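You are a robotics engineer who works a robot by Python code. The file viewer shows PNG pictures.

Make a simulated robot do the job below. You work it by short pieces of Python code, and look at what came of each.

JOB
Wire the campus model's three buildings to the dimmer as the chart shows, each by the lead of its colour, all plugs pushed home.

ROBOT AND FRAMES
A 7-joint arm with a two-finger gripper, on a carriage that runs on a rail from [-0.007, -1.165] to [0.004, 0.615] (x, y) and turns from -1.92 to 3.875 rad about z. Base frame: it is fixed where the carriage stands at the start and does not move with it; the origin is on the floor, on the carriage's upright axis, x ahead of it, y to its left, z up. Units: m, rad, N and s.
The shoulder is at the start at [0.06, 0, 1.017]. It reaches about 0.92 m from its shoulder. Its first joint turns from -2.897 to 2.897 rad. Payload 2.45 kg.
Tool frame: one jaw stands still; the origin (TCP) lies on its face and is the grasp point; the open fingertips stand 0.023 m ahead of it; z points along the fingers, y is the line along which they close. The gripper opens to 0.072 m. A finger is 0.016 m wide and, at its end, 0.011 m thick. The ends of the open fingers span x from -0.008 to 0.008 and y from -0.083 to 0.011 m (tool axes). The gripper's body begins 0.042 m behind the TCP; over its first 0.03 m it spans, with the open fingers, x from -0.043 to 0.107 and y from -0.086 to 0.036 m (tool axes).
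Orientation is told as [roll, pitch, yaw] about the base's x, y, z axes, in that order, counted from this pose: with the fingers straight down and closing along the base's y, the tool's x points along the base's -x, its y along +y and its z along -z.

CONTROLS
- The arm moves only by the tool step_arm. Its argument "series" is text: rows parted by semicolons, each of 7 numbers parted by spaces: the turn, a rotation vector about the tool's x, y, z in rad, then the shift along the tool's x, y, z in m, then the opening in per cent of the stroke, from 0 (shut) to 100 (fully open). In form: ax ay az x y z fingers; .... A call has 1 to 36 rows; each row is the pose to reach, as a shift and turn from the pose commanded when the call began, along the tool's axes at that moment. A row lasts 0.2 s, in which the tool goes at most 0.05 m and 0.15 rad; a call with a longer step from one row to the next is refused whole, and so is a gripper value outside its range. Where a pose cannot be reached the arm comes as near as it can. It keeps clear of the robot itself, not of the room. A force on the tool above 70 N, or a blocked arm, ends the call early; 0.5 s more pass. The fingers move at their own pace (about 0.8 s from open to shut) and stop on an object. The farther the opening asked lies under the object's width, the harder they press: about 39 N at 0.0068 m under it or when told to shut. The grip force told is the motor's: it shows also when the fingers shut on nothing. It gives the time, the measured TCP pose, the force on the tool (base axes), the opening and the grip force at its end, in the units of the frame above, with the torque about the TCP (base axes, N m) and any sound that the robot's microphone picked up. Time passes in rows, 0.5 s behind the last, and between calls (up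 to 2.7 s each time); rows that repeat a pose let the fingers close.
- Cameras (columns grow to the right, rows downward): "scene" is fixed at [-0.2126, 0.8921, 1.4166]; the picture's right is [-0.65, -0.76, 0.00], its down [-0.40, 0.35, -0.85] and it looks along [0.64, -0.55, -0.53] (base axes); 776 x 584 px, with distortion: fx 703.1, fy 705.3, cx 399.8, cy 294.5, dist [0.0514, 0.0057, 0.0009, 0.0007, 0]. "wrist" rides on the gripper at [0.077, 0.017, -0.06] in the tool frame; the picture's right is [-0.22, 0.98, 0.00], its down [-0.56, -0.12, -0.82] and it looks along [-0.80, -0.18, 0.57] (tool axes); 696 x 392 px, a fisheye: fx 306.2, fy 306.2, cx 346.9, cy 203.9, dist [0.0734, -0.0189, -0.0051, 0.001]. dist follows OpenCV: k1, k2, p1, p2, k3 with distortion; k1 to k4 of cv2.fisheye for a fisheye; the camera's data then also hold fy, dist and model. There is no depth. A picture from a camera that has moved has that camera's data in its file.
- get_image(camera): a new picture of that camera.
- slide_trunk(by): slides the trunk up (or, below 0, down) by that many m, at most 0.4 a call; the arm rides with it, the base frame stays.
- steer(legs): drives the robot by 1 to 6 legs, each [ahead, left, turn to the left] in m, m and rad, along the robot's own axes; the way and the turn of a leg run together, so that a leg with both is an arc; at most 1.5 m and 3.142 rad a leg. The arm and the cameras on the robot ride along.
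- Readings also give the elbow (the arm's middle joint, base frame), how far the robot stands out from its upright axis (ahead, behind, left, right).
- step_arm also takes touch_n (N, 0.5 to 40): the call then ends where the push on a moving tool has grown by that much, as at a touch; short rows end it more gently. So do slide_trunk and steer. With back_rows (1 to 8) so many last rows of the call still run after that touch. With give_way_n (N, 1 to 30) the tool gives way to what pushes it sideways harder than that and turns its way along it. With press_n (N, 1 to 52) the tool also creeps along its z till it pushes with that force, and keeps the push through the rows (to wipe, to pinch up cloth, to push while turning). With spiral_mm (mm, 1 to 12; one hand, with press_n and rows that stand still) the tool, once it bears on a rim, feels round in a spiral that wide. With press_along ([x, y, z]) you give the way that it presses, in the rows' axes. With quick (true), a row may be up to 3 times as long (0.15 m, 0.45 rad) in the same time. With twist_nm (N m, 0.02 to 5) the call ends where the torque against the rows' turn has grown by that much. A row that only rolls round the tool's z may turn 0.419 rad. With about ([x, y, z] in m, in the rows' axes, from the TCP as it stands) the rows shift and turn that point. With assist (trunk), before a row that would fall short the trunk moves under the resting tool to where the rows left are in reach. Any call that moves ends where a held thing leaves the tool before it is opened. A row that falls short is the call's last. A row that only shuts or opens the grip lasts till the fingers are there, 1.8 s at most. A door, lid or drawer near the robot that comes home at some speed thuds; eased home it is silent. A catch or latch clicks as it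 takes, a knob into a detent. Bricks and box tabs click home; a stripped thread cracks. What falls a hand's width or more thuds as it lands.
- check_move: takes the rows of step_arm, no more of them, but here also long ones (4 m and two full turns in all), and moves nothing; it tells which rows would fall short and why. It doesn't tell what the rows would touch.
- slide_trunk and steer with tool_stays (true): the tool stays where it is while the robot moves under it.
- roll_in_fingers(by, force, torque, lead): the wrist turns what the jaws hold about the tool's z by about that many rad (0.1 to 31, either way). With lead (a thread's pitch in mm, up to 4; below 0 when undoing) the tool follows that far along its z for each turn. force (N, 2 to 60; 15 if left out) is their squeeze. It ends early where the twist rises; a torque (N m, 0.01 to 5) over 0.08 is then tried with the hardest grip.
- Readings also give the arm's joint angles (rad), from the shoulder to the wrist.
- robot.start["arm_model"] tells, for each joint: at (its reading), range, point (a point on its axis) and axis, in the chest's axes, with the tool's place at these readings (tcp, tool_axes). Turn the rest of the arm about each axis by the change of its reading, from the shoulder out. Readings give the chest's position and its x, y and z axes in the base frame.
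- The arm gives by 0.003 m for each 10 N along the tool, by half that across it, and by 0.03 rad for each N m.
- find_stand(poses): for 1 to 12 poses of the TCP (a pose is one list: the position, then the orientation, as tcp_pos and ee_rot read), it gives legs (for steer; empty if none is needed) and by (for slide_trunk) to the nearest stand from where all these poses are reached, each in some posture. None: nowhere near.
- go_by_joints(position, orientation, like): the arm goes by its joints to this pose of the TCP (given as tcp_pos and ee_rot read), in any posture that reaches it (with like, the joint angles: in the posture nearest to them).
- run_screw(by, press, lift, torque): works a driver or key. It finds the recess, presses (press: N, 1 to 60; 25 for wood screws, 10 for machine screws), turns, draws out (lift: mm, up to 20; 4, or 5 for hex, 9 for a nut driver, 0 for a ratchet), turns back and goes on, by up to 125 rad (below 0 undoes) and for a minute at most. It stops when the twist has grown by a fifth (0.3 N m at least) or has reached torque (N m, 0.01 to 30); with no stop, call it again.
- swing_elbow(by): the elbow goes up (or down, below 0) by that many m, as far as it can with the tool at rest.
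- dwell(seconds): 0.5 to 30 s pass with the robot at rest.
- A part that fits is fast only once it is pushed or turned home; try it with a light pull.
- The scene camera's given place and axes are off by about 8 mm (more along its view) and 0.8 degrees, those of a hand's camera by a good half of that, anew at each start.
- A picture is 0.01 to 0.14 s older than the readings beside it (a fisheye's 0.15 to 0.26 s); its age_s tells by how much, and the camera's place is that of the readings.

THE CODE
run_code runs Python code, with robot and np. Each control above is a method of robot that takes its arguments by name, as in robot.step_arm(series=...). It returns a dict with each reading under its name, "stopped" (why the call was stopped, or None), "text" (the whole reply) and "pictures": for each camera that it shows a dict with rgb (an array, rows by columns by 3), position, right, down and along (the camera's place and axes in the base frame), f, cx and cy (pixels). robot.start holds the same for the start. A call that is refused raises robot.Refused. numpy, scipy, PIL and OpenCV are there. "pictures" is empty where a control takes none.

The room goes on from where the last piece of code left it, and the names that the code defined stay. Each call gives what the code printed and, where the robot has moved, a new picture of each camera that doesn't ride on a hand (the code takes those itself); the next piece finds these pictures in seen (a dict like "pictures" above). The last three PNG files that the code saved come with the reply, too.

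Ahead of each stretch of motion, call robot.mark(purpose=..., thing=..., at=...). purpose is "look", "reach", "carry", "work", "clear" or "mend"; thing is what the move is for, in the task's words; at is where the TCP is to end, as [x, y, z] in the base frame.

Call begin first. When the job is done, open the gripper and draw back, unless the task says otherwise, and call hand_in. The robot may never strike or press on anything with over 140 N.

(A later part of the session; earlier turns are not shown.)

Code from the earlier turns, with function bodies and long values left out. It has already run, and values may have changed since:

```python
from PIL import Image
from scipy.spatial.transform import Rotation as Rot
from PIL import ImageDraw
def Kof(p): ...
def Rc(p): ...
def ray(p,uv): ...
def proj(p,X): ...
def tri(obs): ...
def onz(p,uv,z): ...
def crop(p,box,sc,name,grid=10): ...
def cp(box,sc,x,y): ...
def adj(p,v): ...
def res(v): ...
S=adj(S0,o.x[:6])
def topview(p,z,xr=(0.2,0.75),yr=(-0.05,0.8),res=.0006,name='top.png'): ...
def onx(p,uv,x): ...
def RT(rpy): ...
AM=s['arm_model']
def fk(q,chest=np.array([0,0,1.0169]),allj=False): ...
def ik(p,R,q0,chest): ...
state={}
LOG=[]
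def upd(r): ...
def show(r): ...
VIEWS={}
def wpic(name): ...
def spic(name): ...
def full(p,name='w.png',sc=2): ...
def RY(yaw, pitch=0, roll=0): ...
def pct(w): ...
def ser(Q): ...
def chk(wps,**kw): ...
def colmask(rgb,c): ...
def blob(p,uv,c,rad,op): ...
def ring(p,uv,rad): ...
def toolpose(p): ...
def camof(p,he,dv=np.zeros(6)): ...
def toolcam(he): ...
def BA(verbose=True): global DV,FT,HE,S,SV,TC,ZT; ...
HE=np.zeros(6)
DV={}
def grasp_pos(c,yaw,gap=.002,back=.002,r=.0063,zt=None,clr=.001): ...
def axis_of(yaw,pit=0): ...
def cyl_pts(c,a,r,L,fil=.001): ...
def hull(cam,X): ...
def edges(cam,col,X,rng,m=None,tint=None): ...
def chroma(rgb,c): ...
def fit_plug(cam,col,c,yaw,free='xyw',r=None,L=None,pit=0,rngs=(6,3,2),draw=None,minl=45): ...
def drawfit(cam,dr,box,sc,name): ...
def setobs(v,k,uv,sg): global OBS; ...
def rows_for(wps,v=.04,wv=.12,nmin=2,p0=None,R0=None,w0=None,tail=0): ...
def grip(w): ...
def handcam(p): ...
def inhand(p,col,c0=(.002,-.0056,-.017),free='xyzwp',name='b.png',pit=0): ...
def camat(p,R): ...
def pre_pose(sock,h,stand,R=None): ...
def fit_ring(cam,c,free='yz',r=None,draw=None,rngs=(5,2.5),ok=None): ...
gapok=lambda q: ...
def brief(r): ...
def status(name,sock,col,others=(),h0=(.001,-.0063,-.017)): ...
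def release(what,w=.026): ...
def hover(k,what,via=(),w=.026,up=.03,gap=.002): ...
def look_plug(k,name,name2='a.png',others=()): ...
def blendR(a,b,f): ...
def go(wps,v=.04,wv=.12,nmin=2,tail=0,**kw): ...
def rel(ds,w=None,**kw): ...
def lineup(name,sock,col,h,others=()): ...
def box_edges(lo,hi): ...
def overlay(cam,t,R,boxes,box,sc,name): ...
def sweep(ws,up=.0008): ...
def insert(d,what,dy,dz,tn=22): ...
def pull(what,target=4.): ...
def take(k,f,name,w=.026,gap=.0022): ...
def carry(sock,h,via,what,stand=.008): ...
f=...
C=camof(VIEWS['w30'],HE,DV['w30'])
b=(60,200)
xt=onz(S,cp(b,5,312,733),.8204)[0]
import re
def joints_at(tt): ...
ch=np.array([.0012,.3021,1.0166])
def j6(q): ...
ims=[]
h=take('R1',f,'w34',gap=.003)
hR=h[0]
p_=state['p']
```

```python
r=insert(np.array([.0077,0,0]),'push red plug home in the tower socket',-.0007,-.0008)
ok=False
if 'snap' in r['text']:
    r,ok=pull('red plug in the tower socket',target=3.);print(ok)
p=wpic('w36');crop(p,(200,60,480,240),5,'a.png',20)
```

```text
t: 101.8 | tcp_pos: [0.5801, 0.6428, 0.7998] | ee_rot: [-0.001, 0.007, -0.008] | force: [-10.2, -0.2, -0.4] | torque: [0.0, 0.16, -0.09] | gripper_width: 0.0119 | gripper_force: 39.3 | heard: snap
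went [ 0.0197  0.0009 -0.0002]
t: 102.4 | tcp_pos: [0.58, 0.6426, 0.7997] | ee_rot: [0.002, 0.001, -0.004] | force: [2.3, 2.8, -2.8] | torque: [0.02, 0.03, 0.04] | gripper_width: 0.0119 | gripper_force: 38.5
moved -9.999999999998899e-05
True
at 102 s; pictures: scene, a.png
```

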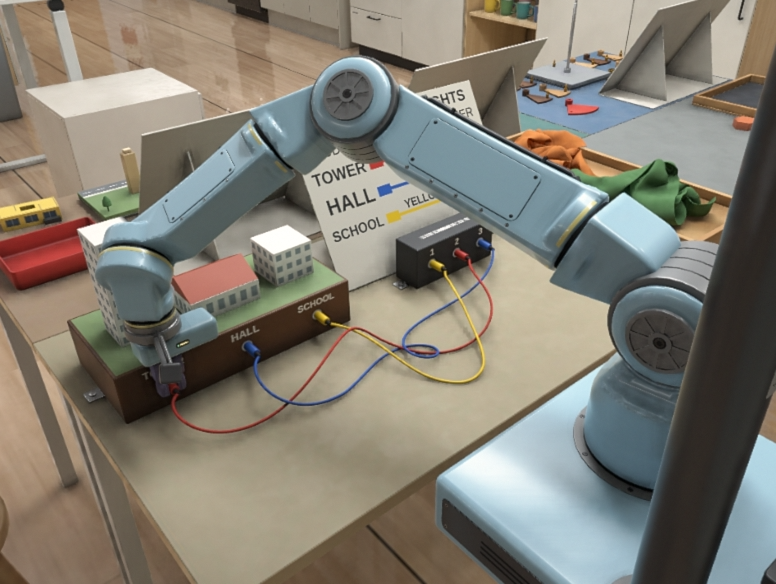

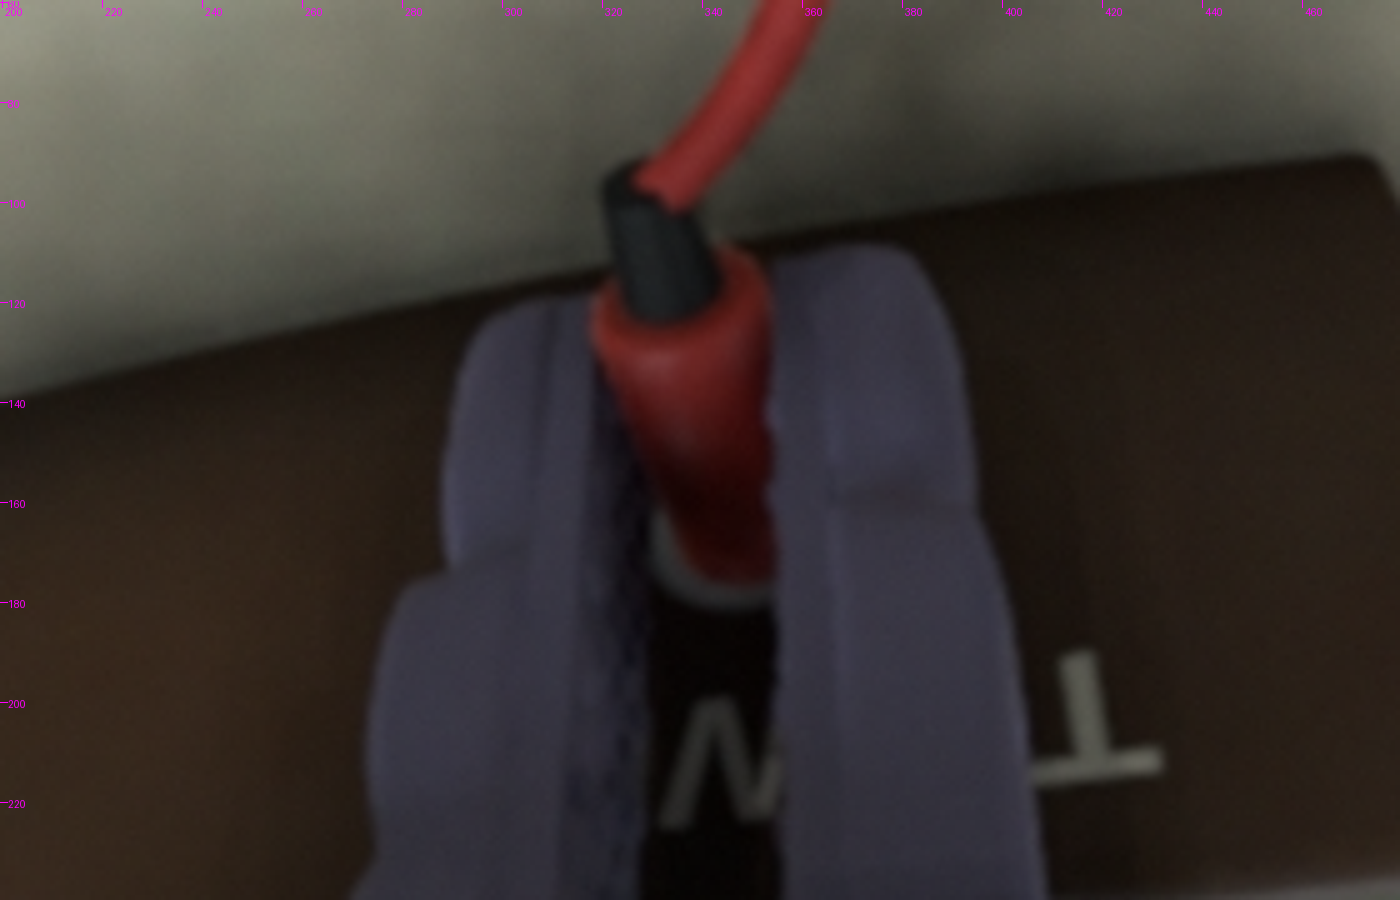

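```python
release('red plug in the tower socket')
p=wpic('w37');crop(p,(40,0,450,200),3,'b.png',20)
robot.mark(purpose='clear',thing='the wired model',at=[.40,.58,.93])
r=go([([.40,.58,.93],RY(0),.072)],tail=1);brief(r)
p=wpic('w38');full(p);q=spic('s38');crop(q,(130,200,530,460),4,'a.png',0)
```

```text
t: 104.2 | tcp_pos: [0.5662, 0.645, 0.855] | ee_rot: [0.002, 0.001, -0.004] | force: [-0.3, 0.1, -0.6] | torque: [-0.02, 0.01, -0.02] | gripper_width: 0.0257 | gripper_force: 0.1
rows 8 err [-0.0007 -0.0005  0.    ] [ 0.002 -0.008  0.   ] stopped None
t: 105.9 | tcp_pos: [0.3993, 0.5795, 0.93] | ee_rot: [0.002, -0.008, 0.0] | force: [-0.8, -0.2, -0.9] | torque: [0.0, 0.02, -0.02] | gripper_width: 0.0719 | gripper_force: 0.0
at 106 s; pictures: scene, b.png, w.png, a.png
```

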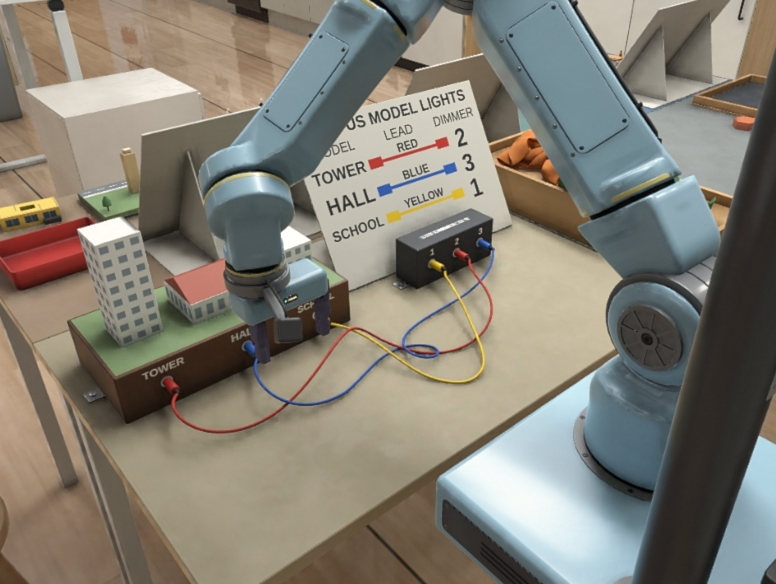

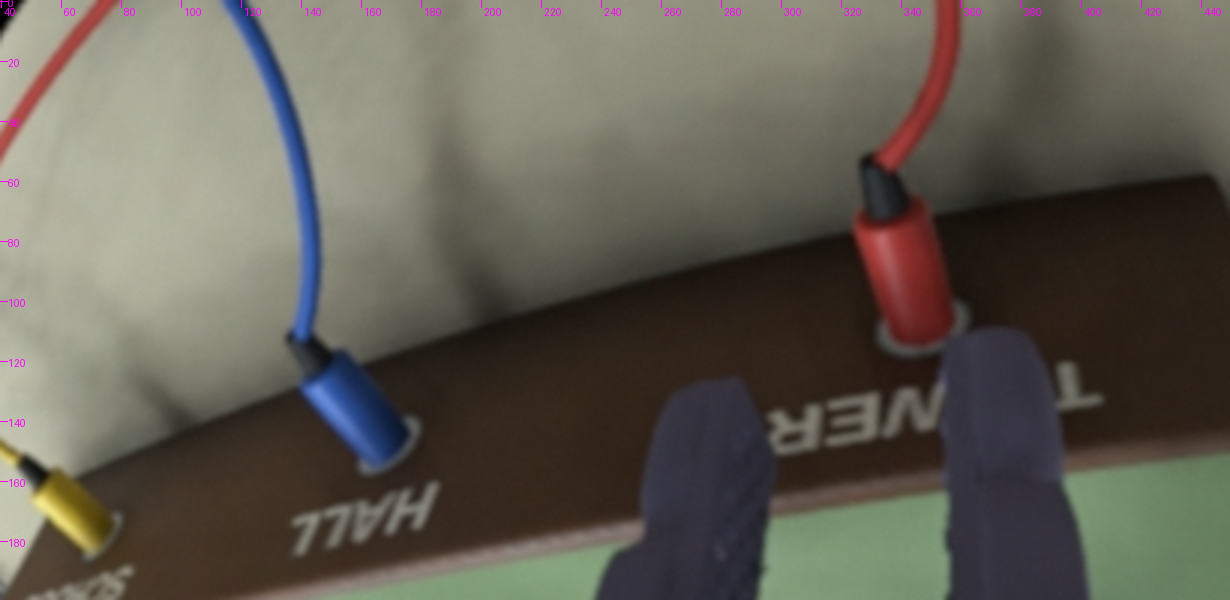

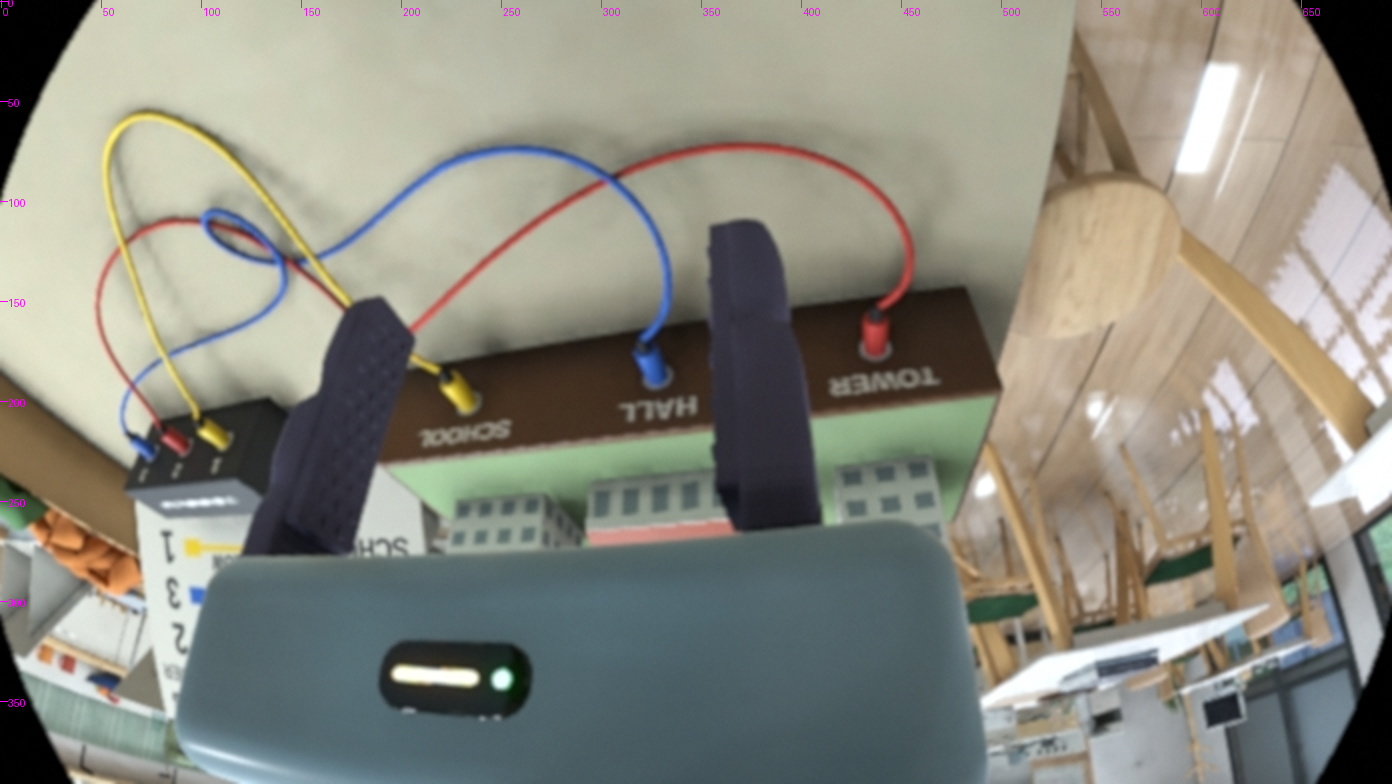

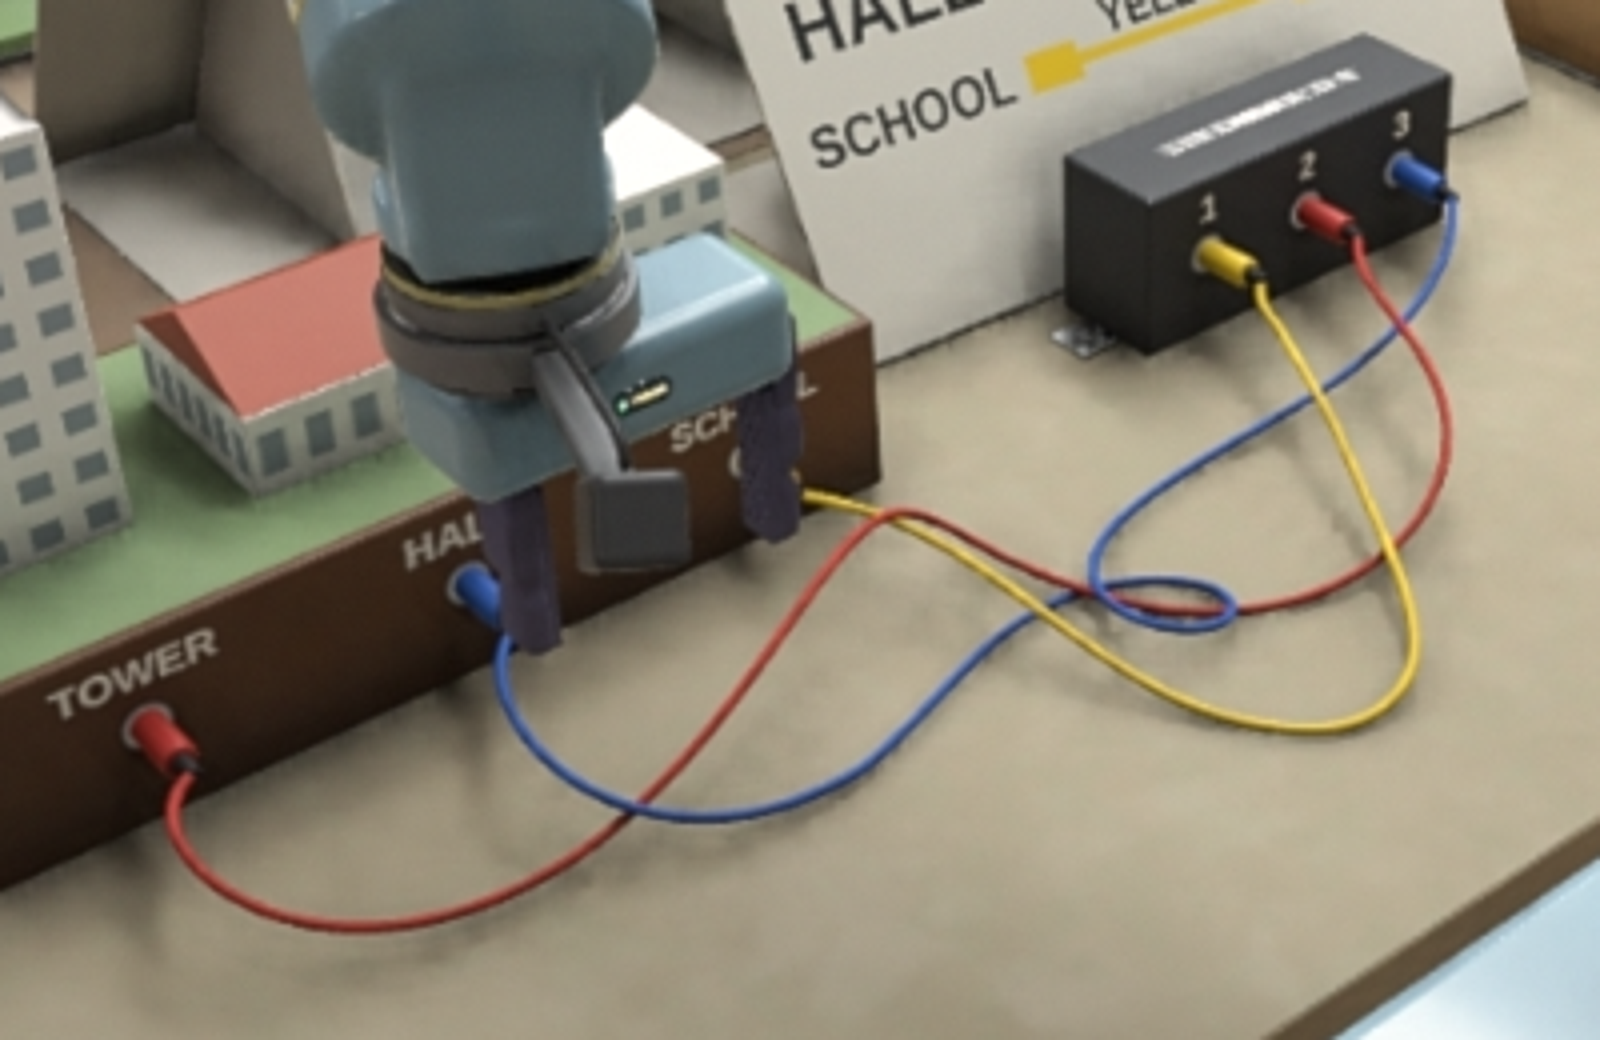

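Request:
hand_in()

```text
Handed in.
```

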